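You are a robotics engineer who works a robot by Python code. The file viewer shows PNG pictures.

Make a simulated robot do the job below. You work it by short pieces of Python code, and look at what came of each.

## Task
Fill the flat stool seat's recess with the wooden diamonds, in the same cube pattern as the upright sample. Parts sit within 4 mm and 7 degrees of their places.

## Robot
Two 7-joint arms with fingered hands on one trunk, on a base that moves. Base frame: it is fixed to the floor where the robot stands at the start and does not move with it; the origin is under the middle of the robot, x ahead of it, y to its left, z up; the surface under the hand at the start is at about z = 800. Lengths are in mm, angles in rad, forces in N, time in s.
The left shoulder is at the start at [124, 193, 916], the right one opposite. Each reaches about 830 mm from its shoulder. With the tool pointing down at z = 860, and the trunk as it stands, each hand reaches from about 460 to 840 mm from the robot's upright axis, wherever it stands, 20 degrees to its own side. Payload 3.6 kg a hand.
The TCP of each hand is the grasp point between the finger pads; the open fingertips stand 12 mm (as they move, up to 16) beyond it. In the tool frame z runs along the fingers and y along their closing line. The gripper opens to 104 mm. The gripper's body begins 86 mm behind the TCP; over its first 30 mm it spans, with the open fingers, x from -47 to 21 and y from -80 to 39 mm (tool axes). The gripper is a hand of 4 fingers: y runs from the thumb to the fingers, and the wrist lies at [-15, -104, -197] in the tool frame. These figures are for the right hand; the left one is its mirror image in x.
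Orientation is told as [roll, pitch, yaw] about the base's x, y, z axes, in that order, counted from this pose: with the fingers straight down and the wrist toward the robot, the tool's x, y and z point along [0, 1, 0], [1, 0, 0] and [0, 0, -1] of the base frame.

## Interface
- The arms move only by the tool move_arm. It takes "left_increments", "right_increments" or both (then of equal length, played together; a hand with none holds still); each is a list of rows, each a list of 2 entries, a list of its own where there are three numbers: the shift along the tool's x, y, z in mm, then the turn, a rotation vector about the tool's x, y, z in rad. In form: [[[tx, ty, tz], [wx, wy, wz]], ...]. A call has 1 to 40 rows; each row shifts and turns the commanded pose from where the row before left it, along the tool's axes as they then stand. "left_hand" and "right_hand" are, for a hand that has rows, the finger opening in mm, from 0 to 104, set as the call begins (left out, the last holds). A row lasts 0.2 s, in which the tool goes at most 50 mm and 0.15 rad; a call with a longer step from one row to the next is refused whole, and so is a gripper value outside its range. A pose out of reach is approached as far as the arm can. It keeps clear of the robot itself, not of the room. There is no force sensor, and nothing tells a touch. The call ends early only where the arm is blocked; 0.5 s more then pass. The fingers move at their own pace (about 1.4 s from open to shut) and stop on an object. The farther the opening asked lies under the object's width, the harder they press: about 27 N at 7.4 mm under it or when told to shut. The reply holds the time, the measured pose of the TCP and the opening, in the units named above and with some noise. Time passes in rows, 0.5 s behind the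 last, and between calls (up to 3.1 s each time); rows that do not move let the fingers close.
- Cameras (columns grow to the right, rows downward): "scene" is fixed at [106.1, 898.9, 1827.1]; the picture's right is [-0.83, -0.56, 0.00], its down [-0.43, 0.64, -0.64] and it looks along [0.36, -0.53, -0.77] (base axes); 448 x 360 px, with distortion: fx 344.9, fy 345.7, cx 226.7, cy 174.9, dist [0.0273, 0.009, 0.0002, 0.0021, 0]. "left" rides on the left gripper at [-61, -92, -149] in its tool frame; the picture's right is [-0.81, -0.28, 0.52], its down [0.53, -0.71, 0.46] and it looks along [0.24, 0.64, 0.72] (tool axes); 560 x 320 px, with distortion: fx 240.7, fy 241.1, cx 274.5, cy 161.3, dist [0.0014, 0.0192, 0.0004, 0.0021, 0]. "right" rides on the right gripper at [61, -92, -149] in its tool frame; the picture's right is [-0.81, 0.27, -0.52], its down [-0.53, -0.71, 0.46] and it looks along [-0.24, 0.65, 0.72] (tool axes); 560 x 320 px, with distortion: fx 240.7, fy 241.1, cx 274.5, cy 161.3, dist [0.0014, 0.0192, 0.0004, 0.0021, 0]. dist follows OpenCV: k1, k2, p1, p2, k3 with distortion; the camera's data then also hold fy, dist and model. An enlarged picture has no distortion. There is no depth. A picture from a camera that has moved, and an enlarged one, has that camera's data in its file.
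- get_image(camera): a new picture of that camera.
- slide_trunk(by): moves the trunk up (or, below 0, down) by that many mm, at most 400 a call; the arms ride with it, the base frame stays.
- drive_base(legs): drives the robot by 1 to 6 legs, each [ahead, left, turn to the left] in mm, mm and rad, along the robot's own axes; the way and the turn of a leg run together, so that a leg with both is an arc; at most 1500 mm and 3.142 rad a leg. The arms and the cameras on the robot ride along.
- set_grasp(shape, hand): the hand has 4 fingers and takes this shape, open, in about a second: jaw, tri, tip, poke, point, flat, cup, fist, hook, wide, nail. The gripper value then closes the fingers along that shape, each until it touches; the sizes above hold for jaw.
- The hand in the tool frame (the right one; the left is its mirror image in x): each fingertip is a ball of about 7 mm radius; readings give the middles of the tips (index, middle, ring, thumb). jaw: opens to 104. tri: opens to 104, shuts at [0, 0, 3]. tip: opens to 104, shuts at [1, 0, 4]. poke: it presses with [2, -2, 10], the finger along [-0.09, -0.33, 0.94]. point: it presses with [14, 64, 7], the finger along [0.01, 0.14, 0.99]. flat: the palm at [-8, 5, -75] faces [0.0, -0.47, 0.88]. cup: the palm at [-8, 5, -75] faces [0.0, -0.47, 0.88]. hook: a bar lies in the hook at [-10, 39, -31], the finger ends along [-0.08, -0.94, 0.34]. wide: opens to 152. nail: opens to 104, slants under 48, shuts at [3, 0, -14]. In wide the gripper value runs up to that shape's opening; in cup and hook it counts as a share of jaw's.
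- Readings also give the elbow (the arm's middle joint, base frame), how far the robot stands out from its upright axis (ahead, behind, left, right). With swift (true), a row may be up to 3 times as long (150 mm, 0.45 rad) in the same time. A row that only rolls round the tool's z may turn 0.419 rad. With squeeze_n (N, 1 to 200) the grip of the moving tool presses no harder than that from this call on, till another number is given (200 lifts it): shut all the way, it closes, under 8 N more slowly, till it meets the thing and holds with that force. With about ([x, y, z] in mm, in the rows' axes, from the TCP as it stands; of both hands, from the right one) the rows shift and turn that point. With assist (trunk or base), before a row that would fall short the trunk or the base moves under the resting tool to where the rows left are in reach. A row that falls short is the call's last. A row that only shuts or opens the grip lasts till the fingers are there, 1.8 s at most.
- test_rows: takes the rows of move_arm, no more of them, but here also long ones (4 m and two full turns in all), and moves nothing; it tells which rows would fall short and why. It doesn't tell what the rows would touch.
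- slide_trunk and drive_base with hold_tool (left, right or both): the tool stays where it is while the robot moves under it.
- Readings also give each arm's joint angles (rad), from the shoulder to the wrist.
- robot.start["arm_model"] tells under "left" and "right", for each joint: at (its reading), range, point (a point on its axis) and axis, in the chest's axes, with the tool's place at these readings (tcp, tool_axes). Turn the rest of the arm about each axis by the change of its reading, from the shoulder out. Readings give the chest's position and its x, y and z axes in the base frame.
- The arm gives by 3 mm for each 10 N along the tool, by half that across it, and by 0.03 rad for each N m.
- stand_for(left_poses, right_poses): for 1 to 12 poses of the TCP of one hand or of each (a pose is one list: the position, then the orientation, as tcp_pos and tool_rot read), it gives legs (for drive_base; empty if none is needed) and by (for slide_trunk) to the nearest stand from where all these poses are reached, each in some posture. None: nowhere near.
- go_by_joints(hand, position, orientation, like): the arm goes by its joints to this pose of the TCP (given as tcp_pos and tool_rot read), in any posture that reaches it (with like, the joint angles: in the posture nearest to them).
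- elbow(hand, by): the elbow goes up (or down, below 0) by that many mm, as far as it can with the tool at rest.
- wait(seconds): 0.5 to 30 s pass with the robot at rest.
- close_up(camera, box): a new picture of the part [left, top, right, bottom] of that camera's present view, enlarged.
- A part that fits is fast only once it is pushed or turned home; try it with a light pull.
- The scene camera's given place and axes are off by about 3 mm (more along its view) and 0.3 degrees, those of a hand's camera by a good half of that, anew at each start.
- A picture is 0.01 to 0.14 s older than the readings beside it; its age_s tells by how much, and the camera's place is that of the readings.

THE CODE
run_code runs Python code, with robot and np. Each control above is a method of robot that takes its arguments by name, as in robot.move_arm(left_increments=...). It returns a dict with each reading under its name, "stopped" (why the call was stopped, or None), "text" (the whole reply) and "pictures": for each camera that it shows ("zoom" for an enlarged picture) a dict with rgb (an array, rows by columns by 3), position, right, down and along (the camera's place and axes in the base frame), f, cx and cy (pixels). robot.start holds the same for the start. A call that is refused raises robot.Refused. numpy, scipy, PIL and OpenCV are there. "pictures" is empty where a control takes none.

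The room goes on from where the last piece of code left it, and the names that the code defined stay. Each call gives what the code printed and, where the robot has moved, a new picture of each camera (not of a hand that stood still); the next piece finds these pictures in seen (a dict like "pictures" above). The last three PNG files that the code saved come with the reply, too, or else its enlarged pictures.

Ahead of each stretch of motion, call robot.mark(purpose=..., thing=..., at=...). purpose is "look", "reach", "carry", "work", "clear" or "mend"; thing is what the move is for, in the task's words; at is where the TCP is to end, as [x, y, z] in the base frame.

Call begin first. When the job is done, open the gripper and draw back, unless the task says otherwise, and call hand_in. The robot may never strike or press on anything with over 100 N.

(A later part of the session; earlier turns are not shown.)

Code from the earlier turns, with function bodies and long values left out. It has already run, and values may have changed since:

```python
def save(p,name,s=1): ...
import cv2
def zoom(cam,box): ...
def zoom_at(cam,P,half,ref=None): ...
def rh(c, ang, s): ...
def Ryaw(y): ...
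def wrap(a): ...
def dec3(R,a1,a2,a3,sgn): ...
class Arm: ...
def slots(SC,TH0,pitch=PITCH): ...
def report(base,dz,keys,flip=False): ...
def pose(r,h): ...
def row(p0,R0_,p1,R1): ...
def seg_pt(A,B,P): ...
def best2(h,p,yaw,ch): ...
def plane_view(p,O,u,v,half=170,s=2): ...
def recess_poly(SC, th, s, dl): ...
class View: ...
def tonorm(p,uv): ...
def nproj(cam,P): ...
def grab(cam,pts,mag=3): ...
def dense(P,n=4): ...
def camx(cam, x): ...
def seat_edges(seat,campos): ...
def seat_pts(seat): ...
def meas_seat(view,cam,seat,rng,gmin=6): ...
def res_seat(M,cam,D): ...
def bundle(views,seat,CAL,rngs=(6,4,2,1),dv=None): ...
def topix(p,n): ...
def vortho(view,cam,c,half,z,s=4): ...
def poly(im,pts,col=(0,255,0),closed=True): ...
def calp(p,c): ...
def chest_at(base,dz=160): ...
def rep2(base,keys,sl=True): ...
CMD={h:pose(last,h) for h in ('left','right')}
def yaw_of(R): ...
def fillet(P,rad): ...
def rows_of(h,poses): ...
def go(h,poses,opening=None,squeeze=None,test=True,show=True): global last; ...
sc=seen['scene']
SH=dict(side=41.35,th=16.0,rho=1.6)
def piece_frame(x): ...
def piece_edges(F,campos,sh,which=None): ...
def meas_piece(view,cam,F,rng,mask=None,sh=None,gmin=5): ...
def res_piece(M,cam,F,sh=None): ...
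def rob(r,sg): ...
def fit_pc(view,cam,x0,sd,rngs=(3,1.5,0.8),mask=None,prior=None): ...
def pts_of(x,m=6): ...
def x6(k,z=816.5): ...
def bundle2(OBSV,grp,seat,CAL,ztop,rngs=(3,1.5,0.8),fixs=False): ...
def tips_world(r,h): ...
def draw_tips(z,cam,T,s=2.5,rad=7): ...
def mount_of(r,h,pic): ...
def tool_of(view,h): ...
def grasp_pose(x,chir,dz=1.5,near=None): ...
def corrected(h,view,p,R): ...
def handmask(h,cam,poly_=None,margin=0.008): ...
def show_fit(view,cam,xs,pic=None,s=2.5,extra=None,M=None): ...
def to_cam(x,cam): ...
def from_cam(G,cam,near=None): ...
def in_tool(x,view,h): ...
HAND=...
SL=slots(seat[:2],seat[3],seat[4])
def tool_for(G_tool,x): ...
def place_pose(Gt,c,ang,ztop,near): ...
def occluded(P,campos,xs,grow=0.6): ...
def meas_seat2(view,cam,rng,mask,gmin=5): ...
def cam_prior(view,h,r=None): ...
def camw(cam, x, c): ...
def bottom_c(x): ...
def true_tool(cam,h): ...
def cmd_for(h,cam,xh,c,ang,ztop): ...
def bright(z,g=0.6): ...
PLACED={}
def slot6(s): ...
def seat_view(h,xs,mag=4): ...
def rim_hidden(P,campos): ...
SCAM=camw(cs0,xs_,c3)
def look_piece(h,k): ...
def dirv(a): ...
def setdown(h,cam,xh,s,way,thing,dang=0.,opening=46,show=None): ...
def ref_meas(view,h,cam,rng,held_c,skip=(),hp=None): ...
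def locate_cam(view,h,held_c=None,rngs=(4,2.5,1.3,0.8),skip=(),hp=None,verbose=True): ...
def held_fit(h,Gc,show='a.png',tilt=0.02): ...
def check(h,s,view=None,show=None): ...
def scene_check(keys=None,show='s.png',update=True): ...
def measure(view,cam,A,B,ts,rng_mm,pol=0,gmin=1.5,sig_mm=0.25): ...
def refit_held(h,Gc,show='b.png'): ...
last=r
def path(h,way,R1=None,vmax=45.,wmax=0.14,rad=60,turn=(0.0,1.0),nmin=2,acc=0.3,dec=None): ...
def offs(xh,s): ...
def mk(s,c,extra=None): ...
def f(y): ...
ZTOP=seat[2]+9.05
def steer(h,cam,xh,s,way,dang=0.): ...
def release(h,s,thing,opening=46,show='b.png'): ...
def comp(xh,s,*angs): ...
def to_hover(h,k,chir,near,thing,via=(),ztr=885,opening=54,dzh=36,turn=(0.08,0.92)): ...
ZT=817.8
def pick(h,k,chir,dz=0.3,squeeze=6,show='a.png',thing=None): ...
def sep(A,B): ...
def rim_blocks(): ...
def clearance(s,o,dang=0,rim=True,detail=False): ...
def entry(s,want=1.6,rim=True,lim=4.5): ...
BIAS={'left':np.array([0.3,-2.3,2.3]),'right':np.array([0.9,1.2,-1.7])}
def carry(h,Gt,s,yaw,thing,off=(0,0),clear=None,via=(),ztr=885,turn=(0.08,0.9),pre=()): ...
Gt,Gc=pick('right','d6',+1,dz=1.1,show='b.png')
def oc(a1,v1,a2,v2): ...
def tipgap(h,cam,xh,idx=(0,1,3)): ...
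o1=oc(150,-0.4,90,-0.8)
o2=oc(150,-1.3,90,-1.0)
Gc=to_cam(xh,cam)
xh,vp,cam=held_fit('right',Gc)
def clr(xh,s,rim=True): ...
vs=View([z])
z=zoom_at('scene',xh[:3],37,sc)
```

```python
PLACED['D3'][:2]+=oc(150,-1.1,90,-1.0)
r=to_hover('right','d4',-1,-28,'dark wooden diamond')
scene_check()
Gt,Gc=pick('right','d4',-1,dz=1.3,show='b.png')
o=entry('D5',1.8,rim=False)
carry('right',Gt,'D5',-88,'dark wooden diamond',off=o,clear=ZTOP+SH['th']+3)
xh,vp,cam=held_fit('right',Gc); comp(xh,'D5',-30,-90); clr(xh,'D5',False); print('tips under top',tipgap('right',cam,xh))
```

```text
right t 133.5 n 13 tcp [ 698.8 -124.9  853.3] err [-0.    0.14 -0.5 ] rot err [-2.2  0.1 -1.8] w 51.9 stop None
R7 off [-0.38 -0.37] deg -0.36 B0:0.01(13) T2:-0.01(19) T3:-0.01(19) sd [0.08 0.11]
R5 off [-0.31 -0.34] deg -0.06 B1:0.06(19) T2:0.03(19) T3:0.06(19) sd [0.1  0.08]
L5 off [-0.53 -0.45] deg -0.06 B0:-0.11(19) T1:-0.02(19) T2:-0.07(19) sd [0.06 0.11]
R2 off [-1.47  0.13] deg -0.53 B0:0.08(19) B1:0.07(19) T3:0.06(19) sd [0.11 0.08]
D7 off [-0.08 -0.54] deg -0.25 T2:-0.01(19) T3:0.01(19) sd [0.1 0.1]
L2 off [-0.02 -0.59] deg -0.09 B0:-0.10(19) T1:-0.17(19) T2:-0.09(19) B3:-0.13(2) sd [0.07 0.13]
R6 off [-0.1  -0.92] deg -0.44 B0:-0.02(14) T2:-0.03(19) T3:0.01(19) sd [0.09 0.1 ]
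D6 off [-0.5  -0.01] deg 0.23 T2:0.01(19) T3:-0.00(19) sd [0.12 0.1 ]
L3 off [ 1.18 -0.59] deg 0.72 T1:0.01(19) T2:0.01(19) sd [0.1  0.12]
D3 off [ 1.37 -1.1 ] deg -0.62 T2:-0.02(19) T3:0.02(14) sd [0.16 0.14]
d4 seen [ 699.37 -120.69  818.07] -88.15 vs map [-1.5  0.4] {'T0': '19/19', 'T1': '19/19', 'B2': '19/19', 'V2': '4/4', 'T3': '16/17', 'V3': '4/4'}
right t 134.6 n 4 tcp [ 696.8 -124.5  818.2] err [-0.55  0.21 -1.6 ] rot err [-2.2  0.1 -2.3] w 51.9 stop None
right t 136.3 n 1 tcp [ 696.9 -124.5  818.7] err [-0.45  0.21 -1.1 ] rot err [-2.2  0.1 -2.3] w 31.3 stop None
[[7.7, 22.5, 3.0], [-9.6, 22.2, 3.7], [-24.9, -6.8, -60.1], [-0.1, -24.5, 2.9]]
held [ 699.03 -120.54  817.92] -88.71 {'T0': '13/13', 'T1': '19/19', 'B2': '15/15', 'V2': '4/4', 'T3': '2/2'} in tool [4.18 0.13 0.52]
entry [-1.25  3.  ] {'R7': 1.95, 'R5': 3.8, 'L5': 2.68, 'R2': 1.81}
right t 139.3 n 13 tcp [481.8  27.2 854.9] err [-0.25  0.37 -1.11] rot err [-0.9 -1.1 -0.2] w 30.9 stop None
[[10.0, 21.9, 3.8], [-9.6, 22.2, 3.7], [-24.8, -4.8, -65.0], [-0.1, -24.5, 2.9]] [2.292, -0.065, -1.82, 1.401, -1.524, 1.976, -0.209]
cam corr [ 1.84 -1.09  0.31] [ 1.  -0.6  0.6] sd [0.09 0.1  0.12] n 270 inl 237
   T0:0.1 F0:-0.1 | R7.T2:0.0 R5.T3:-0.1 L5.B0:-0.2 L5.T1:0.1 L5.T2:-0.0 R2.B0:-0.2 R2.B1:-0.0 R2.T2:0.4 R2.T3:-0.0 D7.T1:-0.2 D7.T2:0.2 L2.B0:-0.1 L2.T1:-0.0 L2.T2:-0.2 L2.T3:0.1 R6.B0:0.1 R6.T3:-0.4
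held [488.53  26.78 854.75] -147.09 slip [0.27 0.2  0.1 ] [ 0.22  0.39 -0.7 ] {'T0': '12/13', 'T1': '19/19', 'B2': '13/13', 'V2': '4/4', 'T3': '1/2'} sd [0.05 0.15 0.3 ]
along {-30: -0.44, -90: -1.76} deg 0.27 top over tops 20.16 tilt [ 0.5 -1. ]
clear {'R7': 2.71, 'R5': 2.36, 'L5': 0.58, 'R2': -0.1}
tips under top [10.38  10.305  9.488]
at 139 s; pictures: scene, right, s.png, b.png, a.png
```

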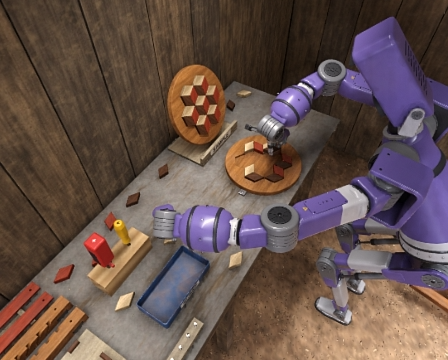

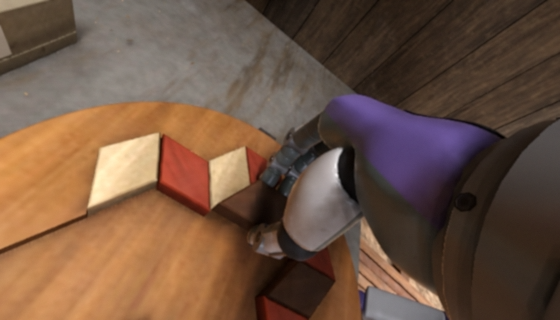

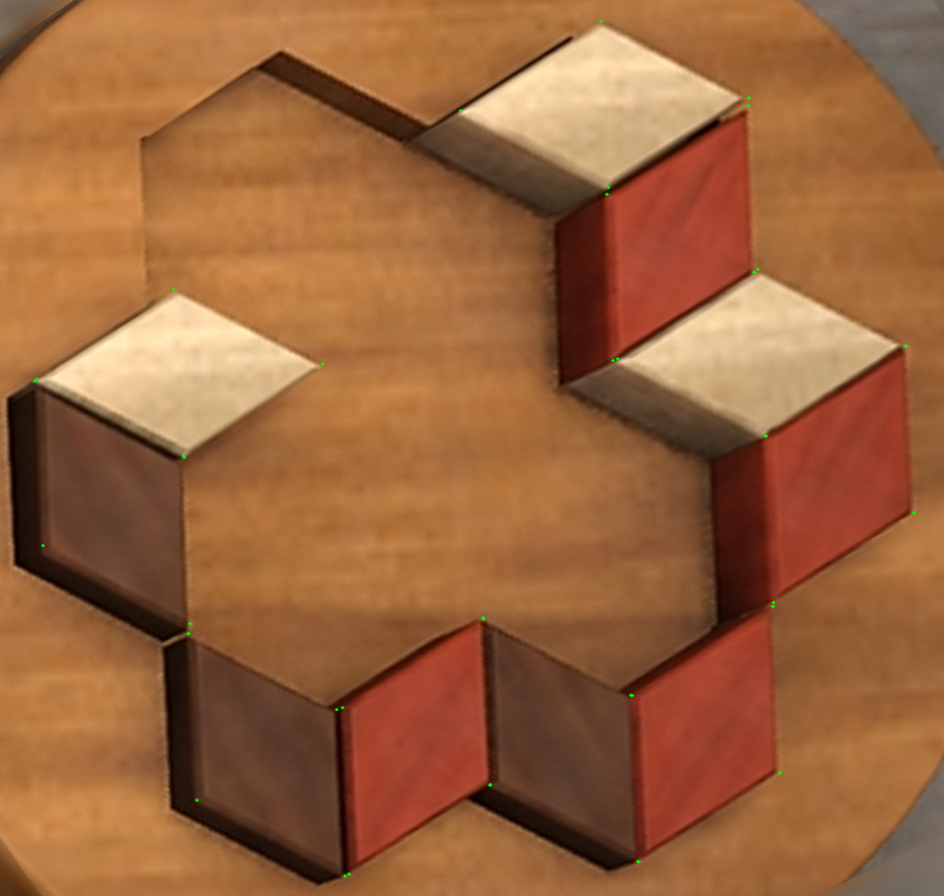

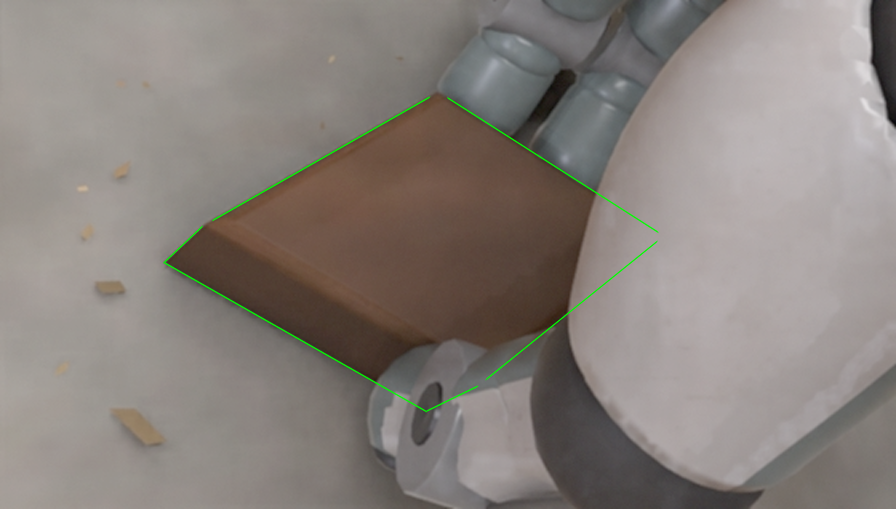

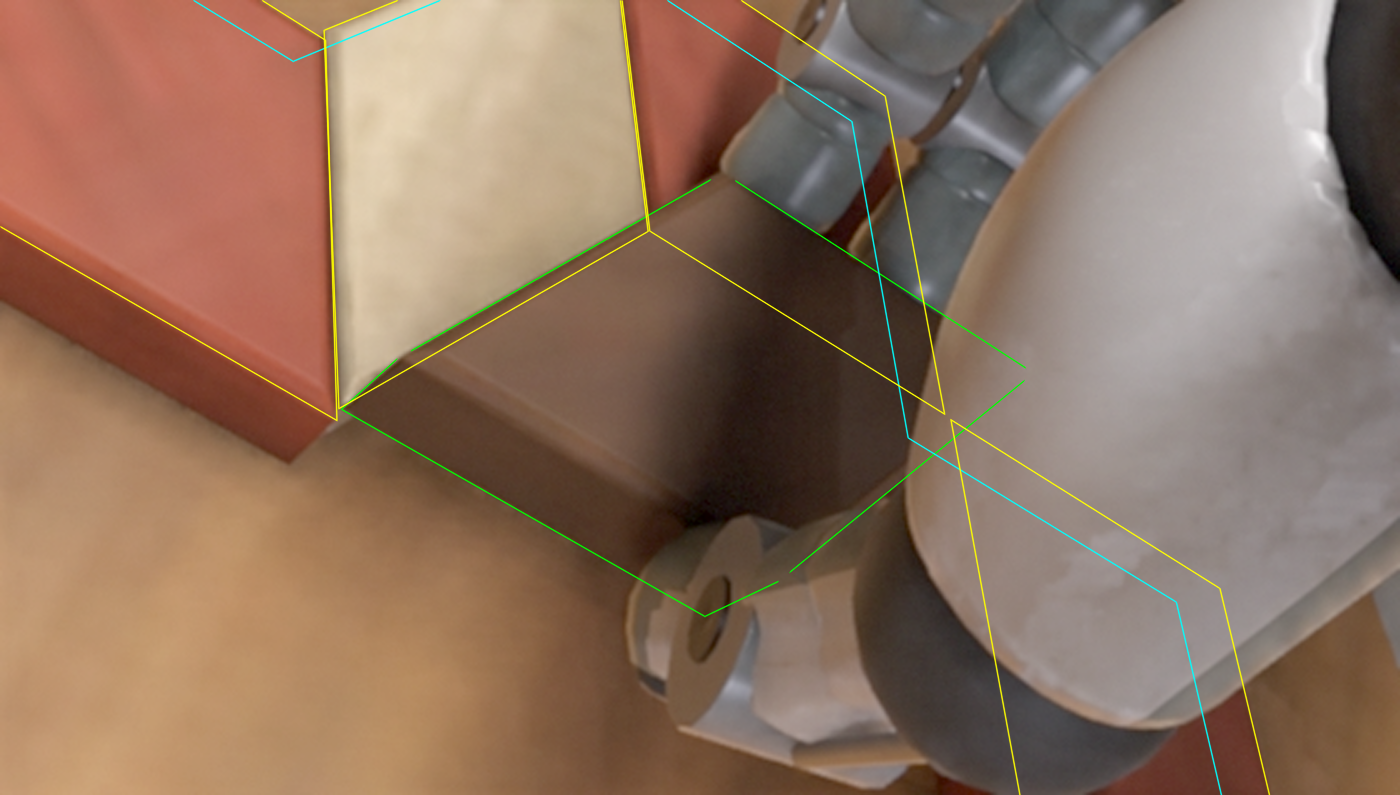

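```python
o=np.array([-1.3,2.5]); fin=oc(-30,1.2,-90,1.4); Gc=to_cam(xh,cam)
steer('right',cam,xh,'D5',[(o,17.5),(o,13),(o*0.7,11.5),(fin,11.2)])
xh,vp,cam=held_fit('right',Gc); comp(xh,'D5',-30,-90); clr(xh,'D5',False); print('tips under top',tipgap('right',cam,xh))
```

```text
right t 140.5 n 4 tcp [482.1  23.9 846.4] err [-0.17  0.19 -0.64] rot err [-0.9 -1.1  4.5] w 30.9 stop None
cam corr [ 1.64 -0.48 -0.33] [ 1.  -2.   1.2] sd [0.08 0.09 0.12] n 270 inl 200
   T0:-0.0 F0:-0.1 | R7.T2:0.2 R5.T3:0.0 L5.B0:-0.6 L5.T1:-0.2 L5.T2:0.5 R2.B0:0.1 R2.B1:-0.7 R2.T2:-0.2 R2.T3:0.4 D7.T1:0.0 D7.T2:-0.0 D7.B3:0.3 L2.B0:-0.0 L2.T1:0.2 L2.T2:-0.1 L2.T3:0.1 R6.B0:-0.0 R6.T3:-0.7
held [488.68  24.42 845.44] -146.76 slip [0.02 0.04 0.07] [ 0.33  0.44 -0.45] {'T0': '12/13', 'T1': '19/19', 'B2': '9/9', 'V2': '4/4', 'T3': '1/2'} sd [0.06 0.16 0.31]
along {-30: 0.85, -90: 0.5} deg 0.6 top over tops 10.86 tilt [ 0.9 -1.5]
clear {'R7': 2.05, 'R5': -0.08, 'L5': -0.77, 'R2': -0.55}
tips under top [10.427 10.375  9.572]
at 141 s; pictures: scene, right, a.png
```

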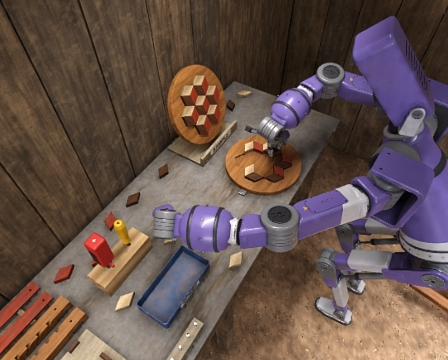

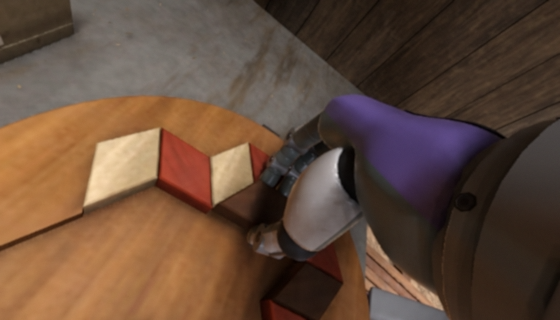

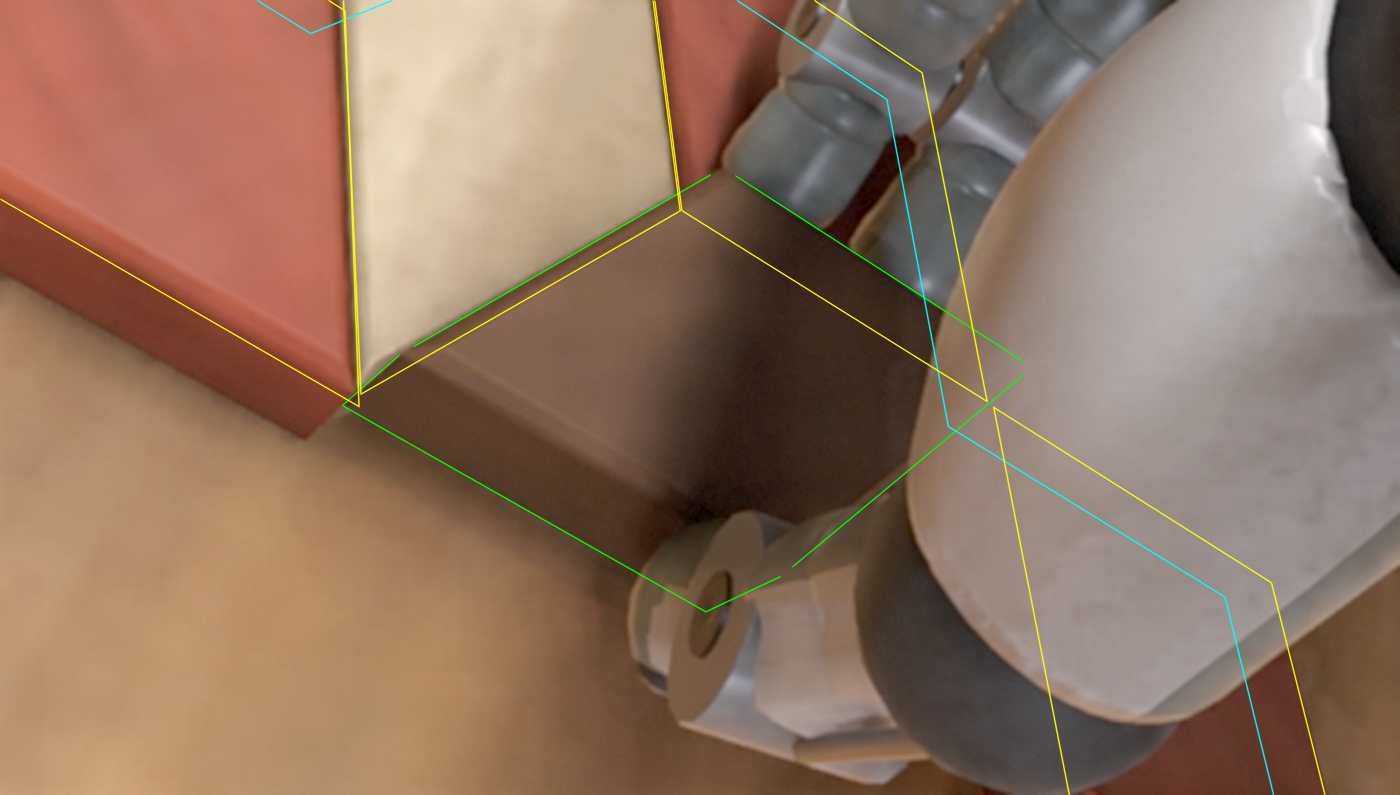

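```python
release('right','D5','dark wooden diamond',opening=44,show='c.png'); PLACED['D5'][:2]+=oc(-30,0.7,-90,0.6)
p,R=grasp_pose(x6('l6',ZT),+1,near=np.radians(-18)); p0=CMD['right'][0]; print(p)
robot.mark(purpose='clear',thing='dark wooden diamond',at=[p[0]-95,p[1],900])
r=go('right',path('right',[[p0[0],p0[1],895],[p[0]-95,p[1],900]],R,rad=45,turn=(0.1,1.0)),opening=54)
scene_check()
Gt,Gc=pick('left','l4',-1,dz=1.0,show='b.png')
o=entry('L7',1.2,rim=False)
```

```text
right t 141.7 n 1 tcp [482.3  23.8 846.8] err [ 0.03  0.09 -0.24] rot err [-0.8 -3.   4.5] w 42.3 stop None
[ 798.509 -246.38   819.3  ]
right t 144.7 n 13 tcp [ 703.9 -246.3  899.1] err [ 0.39  0.08 -0.9 ] rot err [ 0.3  0.9 -0.4] w 51.8 stop None
R7 off [-0.4 -0.3] deg -0.59 B0:-0.01(13) T2:-0.01(19) T3:-0.01(19) sd [0.09 0.11]
R5 off [-0.19 -0.43] deg 0.11 T2:0.01(19) T3:0.01(19) sd [0.13 0.11]
L5 off [ 0.14 -0.37] deg 0.23 T1:-0.02(19) T2:0.01(19) sd [0.1  0.12]
R2 off [-0.64 -0.36] deg 0.09 B0:0.30(5) B1:0.03(19) T2:0.08(19) T3:0.01(19) sd [0.1  0.08]
D7 off [-0.07 -0.49] deg -0.28 T2:-0.02(19) T3:0.01(19) sd [0.1 0.1]
L2 off [ 0.03 -0.52] deg -0.17 B0:-0.11(19) T1:-0.05(19) T2:-0.09(19) B3:-0.24(2) sd [0.06 0.11]
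R6 off [-0.1  -0.92] deg -0.45 B0:-0.03(14) T2:-0.03(19) T3:0.02(19) sd [0.09 0.1 ]
D6 off [-0.5  -0.01] deg 0.24 T2:0.00(19) T3:-0.00(19) sd [0.12 0.1 ]
L3 off [ 1.17 -0.6 ] deg 0.74 T1:-0.00(19) T2:0.01(19) sd [0.1  0.12]
D3 off [ 1.35 -1.14] deg -0.75 T2:-0.02(19) T3:-0.00(13) sd [0.16 0.13]
D5 off [ 0.53 -0.5 ] deg -0.06 B1:1.16(1) T2:-0.01(19) T3:0.01(19) sd [0.11 0.1 ]
l4 seen [582.05 529.75 817.36] 84.5 vs map [-0.5  1.1] {'B0': '6/6', 'B1': '18/19', 'T2': '19/19', 'V2': '0/4', 'T3': '0/7'}
left t 145.9 n 4 tcp [579.4 527.5 817.8] err [-0.41  1.02 -0.22] rot err [ 1.6 -1.2  2.5] w 53.1 stop None
left t 147.2 n 1 tcp [579.4 527.5 817.9] err [-0.41  1.02 -0.12] rot err [ 3.6 -0.1  0.5] w 30.2 stop None
[[-8.7, 22.0, 3.9], [9.3, 21.8, 4.4], [25.2, -7.4, -56.3], [0.4, -25.2, 3.0]]
held [581.02 531.87 817.33] 84.12 {'B1': '16/19', 'T2': '18/18', 'V2': '4/4'} in tool [ 5.12 -0.7   0.87]
entry [ 0.25 -0.5 ] {'R7': 0.8, 'R5': 0.66, 'D7': 0.59, 'R6': 0.81, 'D5': 0.67}
at 147 s; pictures: scene, right, left, c.png, s.png, b.png
```

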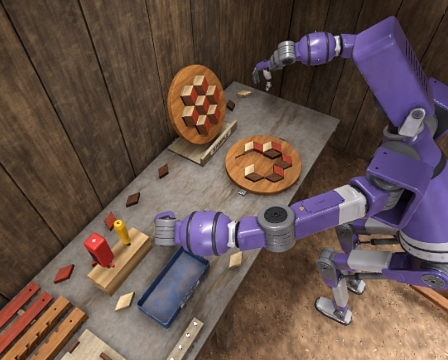

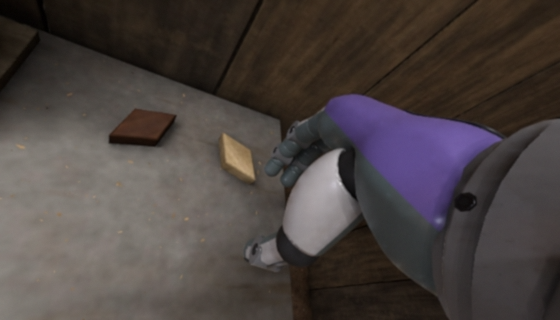

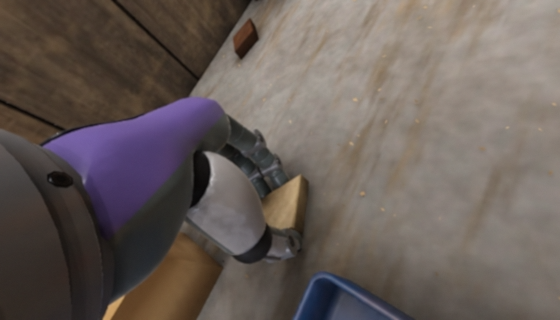

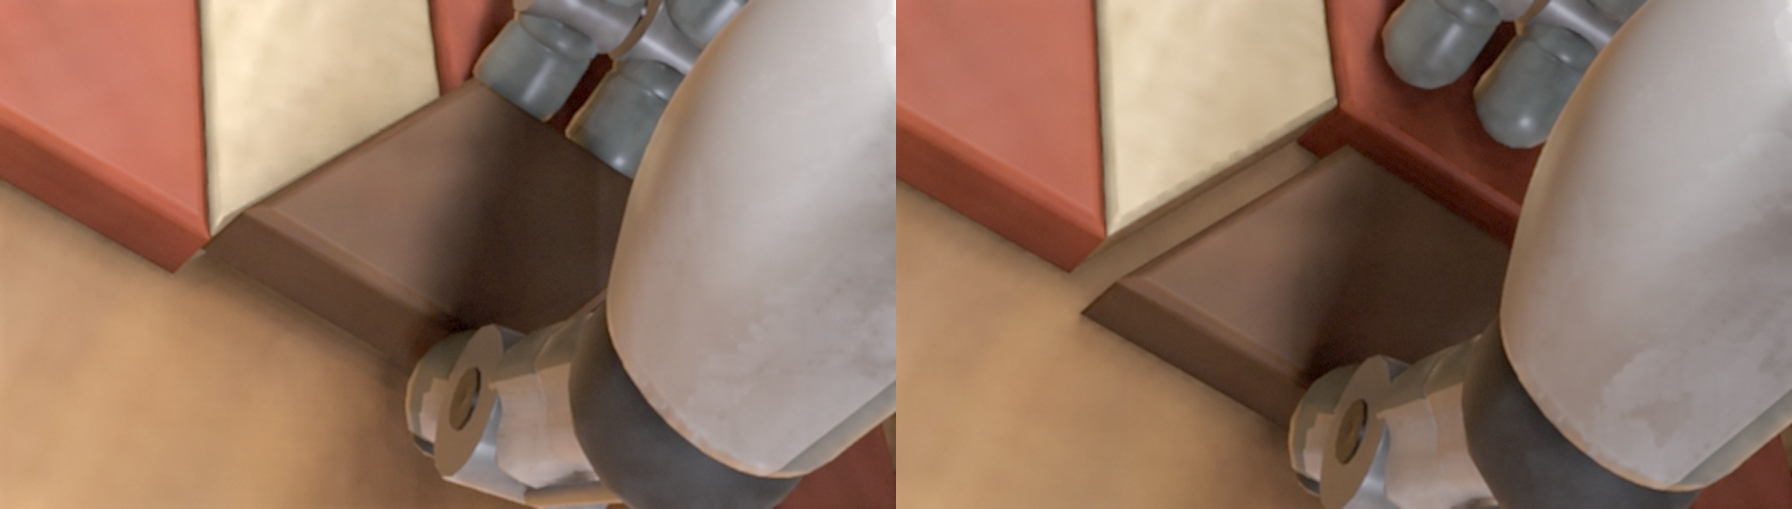

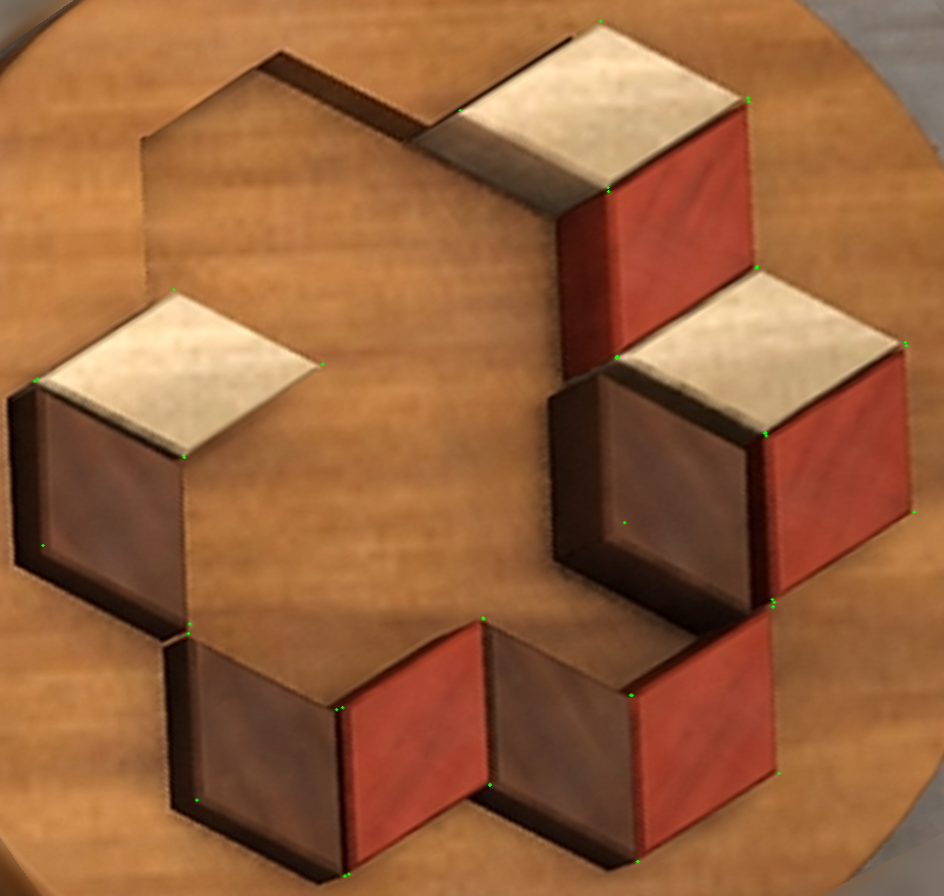

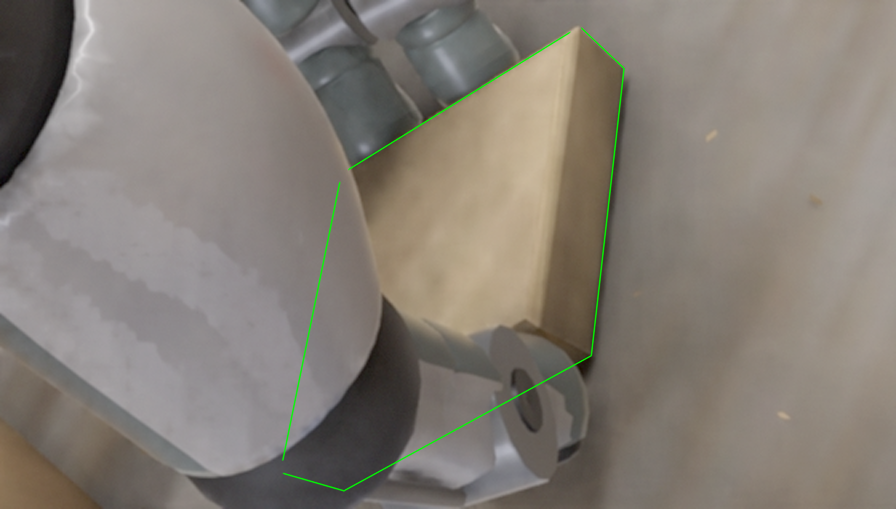

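```python
PLACED['D5'][:2]=SL['D5'][:2]+[-3.2,4.0]; scene_check(['D5'],show=None); scene_check(['D5'],show=None)
o=entry('L6',1.6,rim=False)
carry('left',Gt,'L6',-28,'light wooden diamond',off=o,clear=ZTOP+SH['th']+3)
xh,vp,cam=held_fit('left',Gc); comp(xh,'L6',150,-150); clr(xh,'L6',False); print('tips under top',tipgap('left',cam,xh))
```

```text
D5 off [-3.51  3.9 ] deg -0.35 B0:0.01(19) B1:-0.10(19) T2:-0.02(19) T3:-0.05(19) sd [0.07 0.08]
D5 off [-3.51  3.9 ] deg -0.35 B0:0.00(19) B1:-0.11(19) T2:-0.03(19) T3:-0.06(19) sd [0.07 0.08]
entry [ 2.   -1.75] {'D7': 1.75, 'R6': 1.71, 'D6': 3.43, 'D3': 1.73}
left t 150.9 n 16 tcp [453.8 109.4 853. ] err [ 1.22 -1.13  0.64] rot err [-3.6  1.8 -2.7] w 28.9 stop None
[[-8.7, 22.0, 3.9], [8.3, 23.8, 3.7], [25.4, -4.9, -65.4], [-0.3, -23.9, 3.8]] [2.372, 0.991, -1.937, 2.353, 0.942, -0.988, 1.107]
cam corr [-1.39 -1.09  2.71] [3.1 1.1 1.2] sd [0.1  0.07 0.11] n 394 inl 386
   T5:0.1 | R7.T0:0.0 R7.T3:0.0 R5.T0:0.2 R5.T3:-0.1 L5.T2:0.0 L5.T3:-0.3 R2.T0:0.2 R2.B1:-0.2 R2.T3:0.0 D7.T2:-0.0 D7.T3:-0.2 L2.B0:0.8 L2.T2:-0.1 L2.T3:-0.3 R6.T0:0.1 R6.T1:0.2 R6.T3:0.1 D6.T0:0.0 D6.B2:0.0 L3.T3:0.0 D3.T0:-0.1 D5.B0:-0.3 D5.B1:0.4 D5.T2:-0.1 D5.T3:0.0
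held [454.76 113.01 854.23] 91.91 slip [ 1.1  -0.28  0.12] [-0.68  0.32  0.35] {'B1': '19/19', 'T2': '18/18', 'V2': '4/4'} sd [0.29 0.2  0.38]
along {150: -2.61, -150: -0.72} deg -0.73 top over tops 19.65 tilt [0.2 0.6]
clear {'D7': 1.34, 'R6': 1.62, 'D6': 3.34, 'D3': 1.78}
tips under top [10.197 10.016  9.976]
at 151 s; pictures: scene, left, a.png
```

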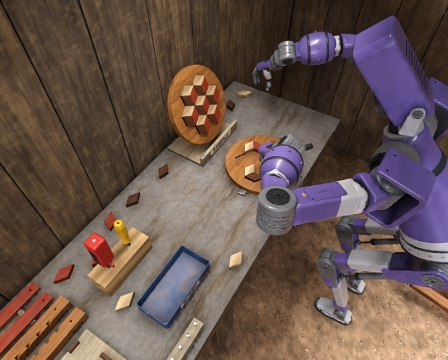

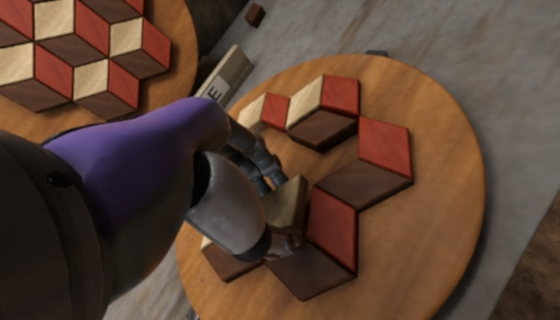

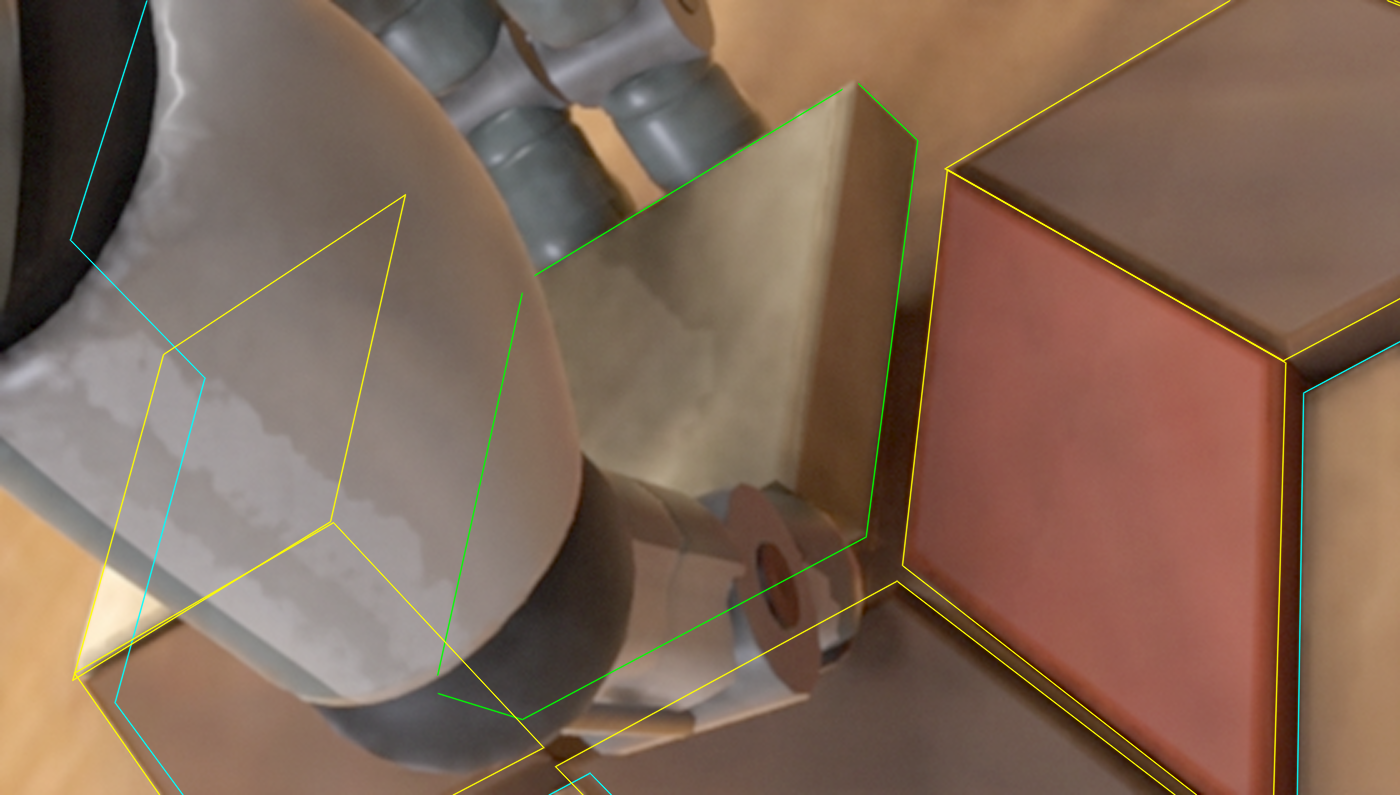

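```python
fin=oc(150,0.3,-150,0.5); print(fin,clearance('L6',fin,rim=False,detail=True)); o=np.array([1.8,-1.2]); Gc=to_cam(xh,cam)
steer('left',cam,xh,'L6',[(o,17.5),(o,13),(o*0.5+fin*0.5,11.2),(fin,10.8)])
xh,vp,cam=held_fit('left',Gc); comp(xh,'L6',150,-150); clr(xh,'L6',False); print('tips under top',tipgap('left',cam,xh))
```

```text
[-0.452 -0.221] {'D7': 1.13, 'R6': 0.46, 'D6': 0.55, 'D3': 1.71}
left t 152.1 n 4 tcp [450.4 111.6 846.7] err [ 0.23 -0.48  3.19] rot err [-1.3  1.8  2.5] w 28.9 stop None
cam corr [-1.01 -1.2   1.79] [ 1.7  2.  -1.5] sd [0.11 0.06 0.11] n 380 inl 371
   T5:0.0 | R7.T0:0.1 R7.T3:0.0 R5.T0:0.2 R5.T3:-0.1 L5.T2:0.1 L5.T3:-0.2 R2.T0:0.3 R2.B1:-0.2 R2.T3:0.0 D7.T2:0.0 D7.T3:-0.2 L2.B0:0.1 L2.T2:-0.0 L2.T3:-0.2 R6.T0:-0.3 R6.T1:0.2 R6.T3:0.0 D6.T0:0.0 D6.B2:0.0 L3.T3:0.1 D3.T0:-0.0 D5.B0:-0.3 D5.B1:0.3 D5.T2:-0.0 D5.T3:0.0
held [453.17 114.73 846.72] 92.2 slip [ 0.57  0.01 -0.02] [-0.52 -0.06  0.84] {'B1': '19/19', 'T2': '18/18', 'V2': '4/4'} sd [0.3  0.2  0.39]
along {150: -0.2, -150: -0.09} deg -0.44 top over tops 12.13 tilt [0.1 1.4]
clear {'D7': 1.21, 'R6': 1.12, 'D6': 0.98, 'D3': 0.89}
tips under top [10.169  9.996  9.955]
at 152 s; pictures: scene, left, a.png
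```

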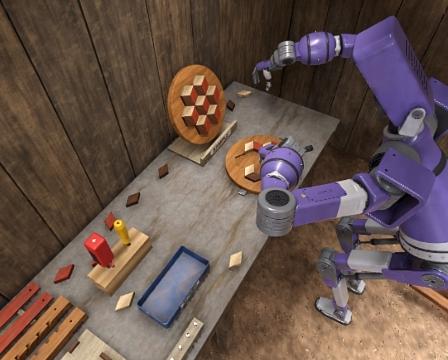

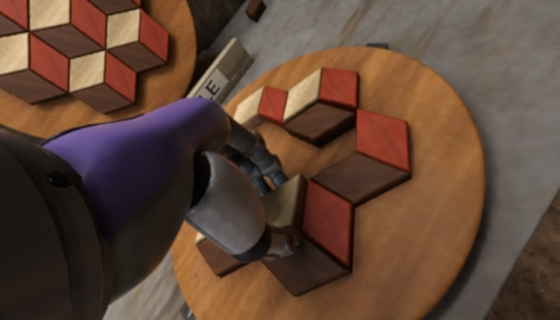

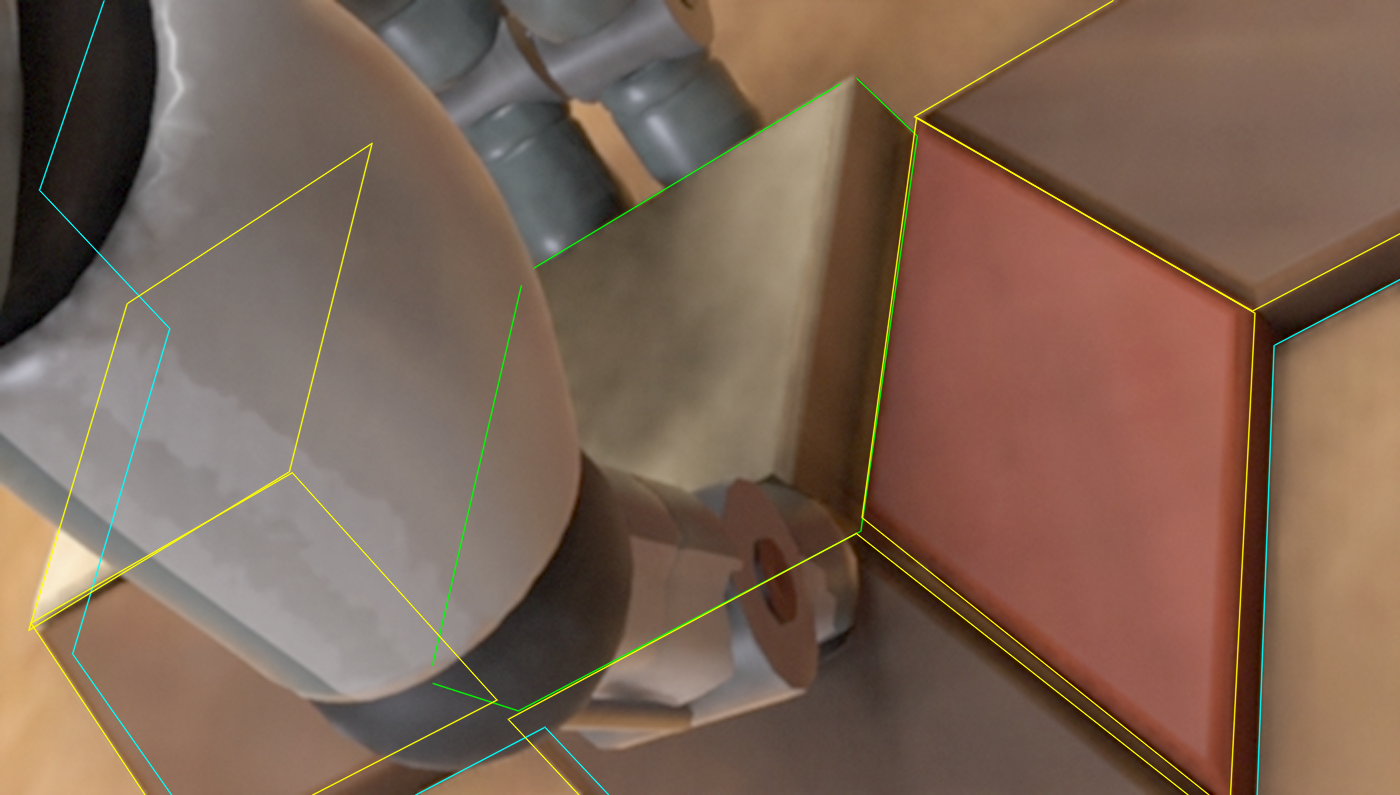

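```python
release('left','L6','light wooden diamond',opening=42)
PLACED['L6']=check('left','L6',show='a.png')
```

```text
left t 153.6 n 1 tcp [450.6 111.3 846.2] err [ 0.43 -0.78  2.69] rot err [-0.5  3.6  2.5] w 43.0 stop None
cam corr [-1.19 -1.02  1.86] [ 1.9  2.2 -1.6] sd [0.1  0.06 0.11] n 389 inl 385
L6 off [ 1.67 -0.81  0.01] deg 1.64 {'T2': '2/2'} sd [1.31 1.86]
at 154 s; pictures: scene, left, b.png, a.png
```

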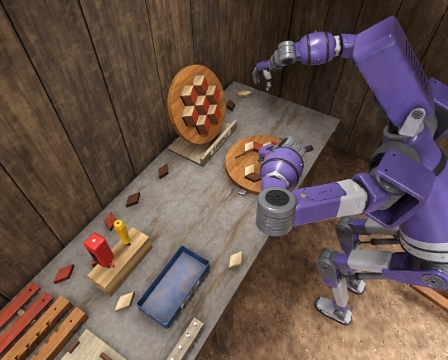

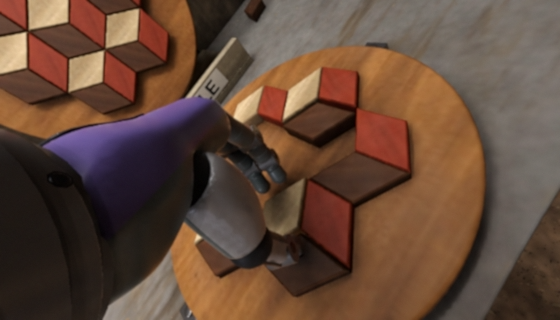

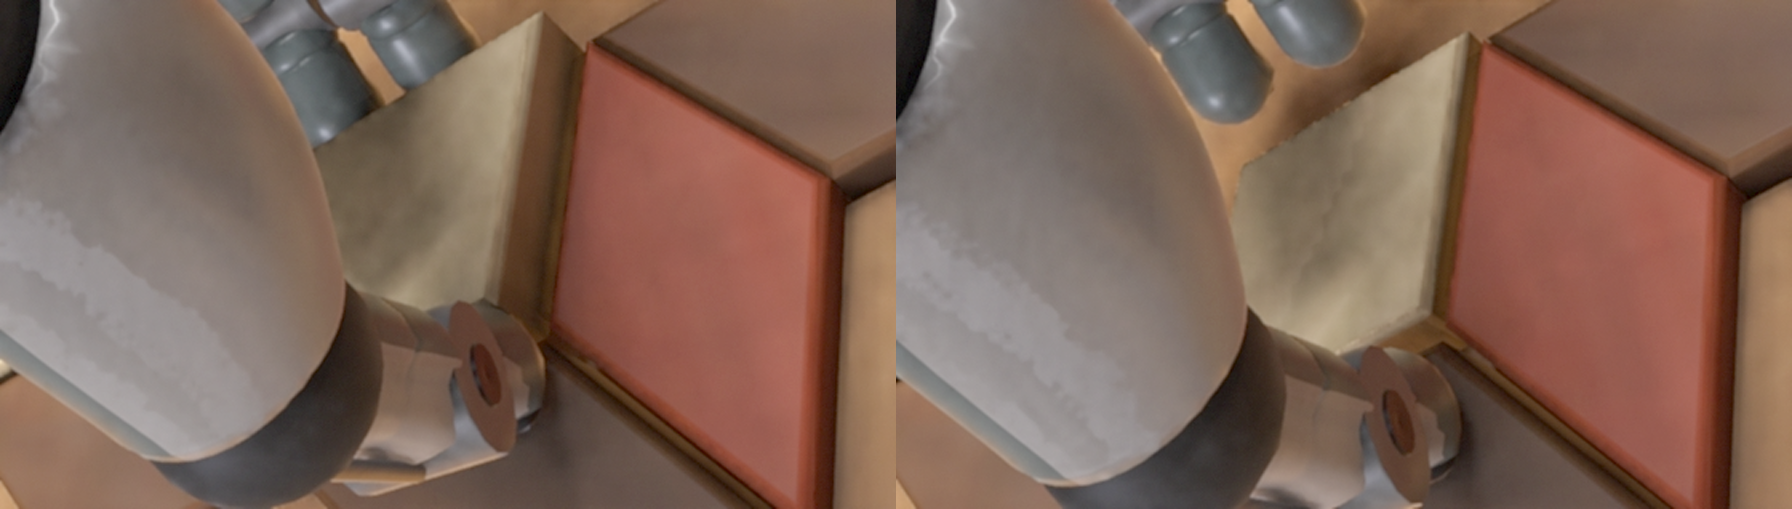

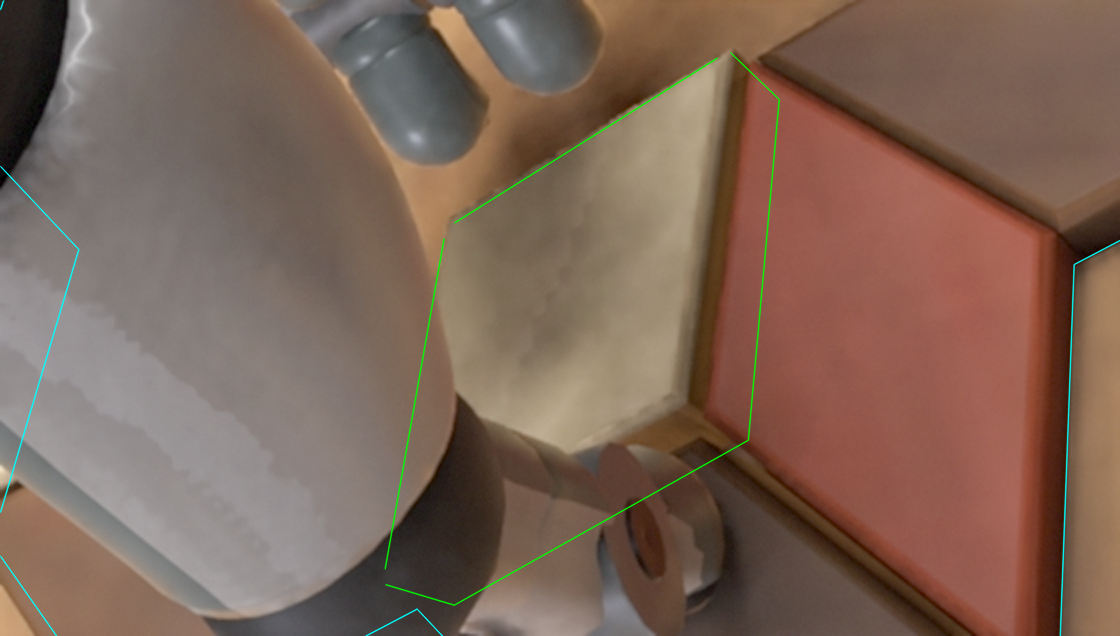

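```python
PLACED['L6'][:2]=SL['L6'][:2]+oc(150,-1.85,-150,-0.3); PLACED['L6'][3]=SL['L6'][2]
v=seat_view('left',[]); cam=locate_cam(v,'left',skip=('L6',),hp=HAND+[0.02,0.01],verbose=False); pt,Rt=true_tool(cam,'left'); bias=pt-CMD['left'][0]; print('bias',bias)
bias=(bias+BIAS['left'])/2
def tripod(w=4): return np.array([[-8.8,w/2+7.1,4],[8.8,w/2+7.1,4],[0,-w/2-7.4,3]])
def straddle(h,yaw,pair,corner,direction,depth=4.0,w=4):
    """TCP that puts two fingertips on both sides of a blunt corner"""
    R=Ryaw(np.radians(yaw)); T=tripod(w)[list(pair)]@R.T; half=np.linalg.norm(T[0]-T[1])/2
    mid=np.array(corner)-dirv(direction)*(7-half*0.5)/0.866
    return np.r_[mid-T.mean(0)[:2],ZTOP-depth+3.5]
def tipclear(p,yaw,w=4):
    T=(p+tripod(w)@Ryaw(np.radians(yaw)).T)[:,:2]
    return {k:round(-max(cv2.pointPolygonTest(rh(x[:2],x[3],SH['side']).astype(np.float32),(float(t[0]),float(t[1])),True) for t in T)-7,1) for k,x in PLACED.items() if -max(cv2.pointPolygonTest(rh(x[:2],x[3],SH['side']).astype(np.float32),(float(t[0]),float(t[1])),True) for t in T)<13}
yw=-59.; Rp=Ryaw(np.radians(yw)); V3=lambda v:np.r_[v,0]
cL=SL['L6'][:2]+oc(150,0.9,-150,1.0)+20.8*dirv(0); pL=straddle('left',yw,(0,2),cL,180)
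cD=SL['D5'][:2]+oc(-30,0.75,-90,0.8)+20.8*dirv(120); pD=straddle('left',yw,(0,1),cD,-60)
sL=pL+V3(7*dirv(0)); sD=pD+V3(9.5*dirv(120))
print(pL,tipclear(sL,yw),tipclear(pL,yw)); print(pD,tipclear(sD,yw),tipclear(pD,yw))
up=np.array([0,0,16.])
robot.mark(purpose='work',thing='light wooden diamond',at=pL.tolist())
P=path('left',[CMD['left'][0]+[0,0,6],sL+up-bias,sL-bias],Rp,vmax=14,rad=8,turn=(0,0.75),nmin=6)
P+=[(pL+V3(2*dirv(0))-bias,Rp),(pL-V3(1.8*dirv(0))-bias,Rp)]
r=go('left',P,opening=4); print(r['left_fingertips'])
save(bright(zoom('left',[200,110,400,290])),'a.png',2)
```

```text
cam corr [-1.18 -1.01  1.86] [ 1.9  2.3 -1.6] sd [0.1  0.06 0.11] n 391 inl 386
bias [-0.309 -2.151  3.565]
[478.284 117.906 834.087] {'L6': 3.7} {'L6': -2.3}
[471.297  52.198 834.087] {'D7': 3.9, 'R6': 5.0, 'D5': 2.8, 'L6': 3.8} {'D5': -5.4}
left t 156.1 n 10 tcp [477.2 120.3 832.4] err [0.71 0.25 1.25] rot err [-1.9  1.2  1.7] w 4.3 stop None
[[-8.5, 9.6, 4.6], [9.2, 9.5, 4.0], [25.1, -6.5, -55.4], [0.0, -10.0, 3.2]]
at 156 s; pictures: scene, left, a.png
```

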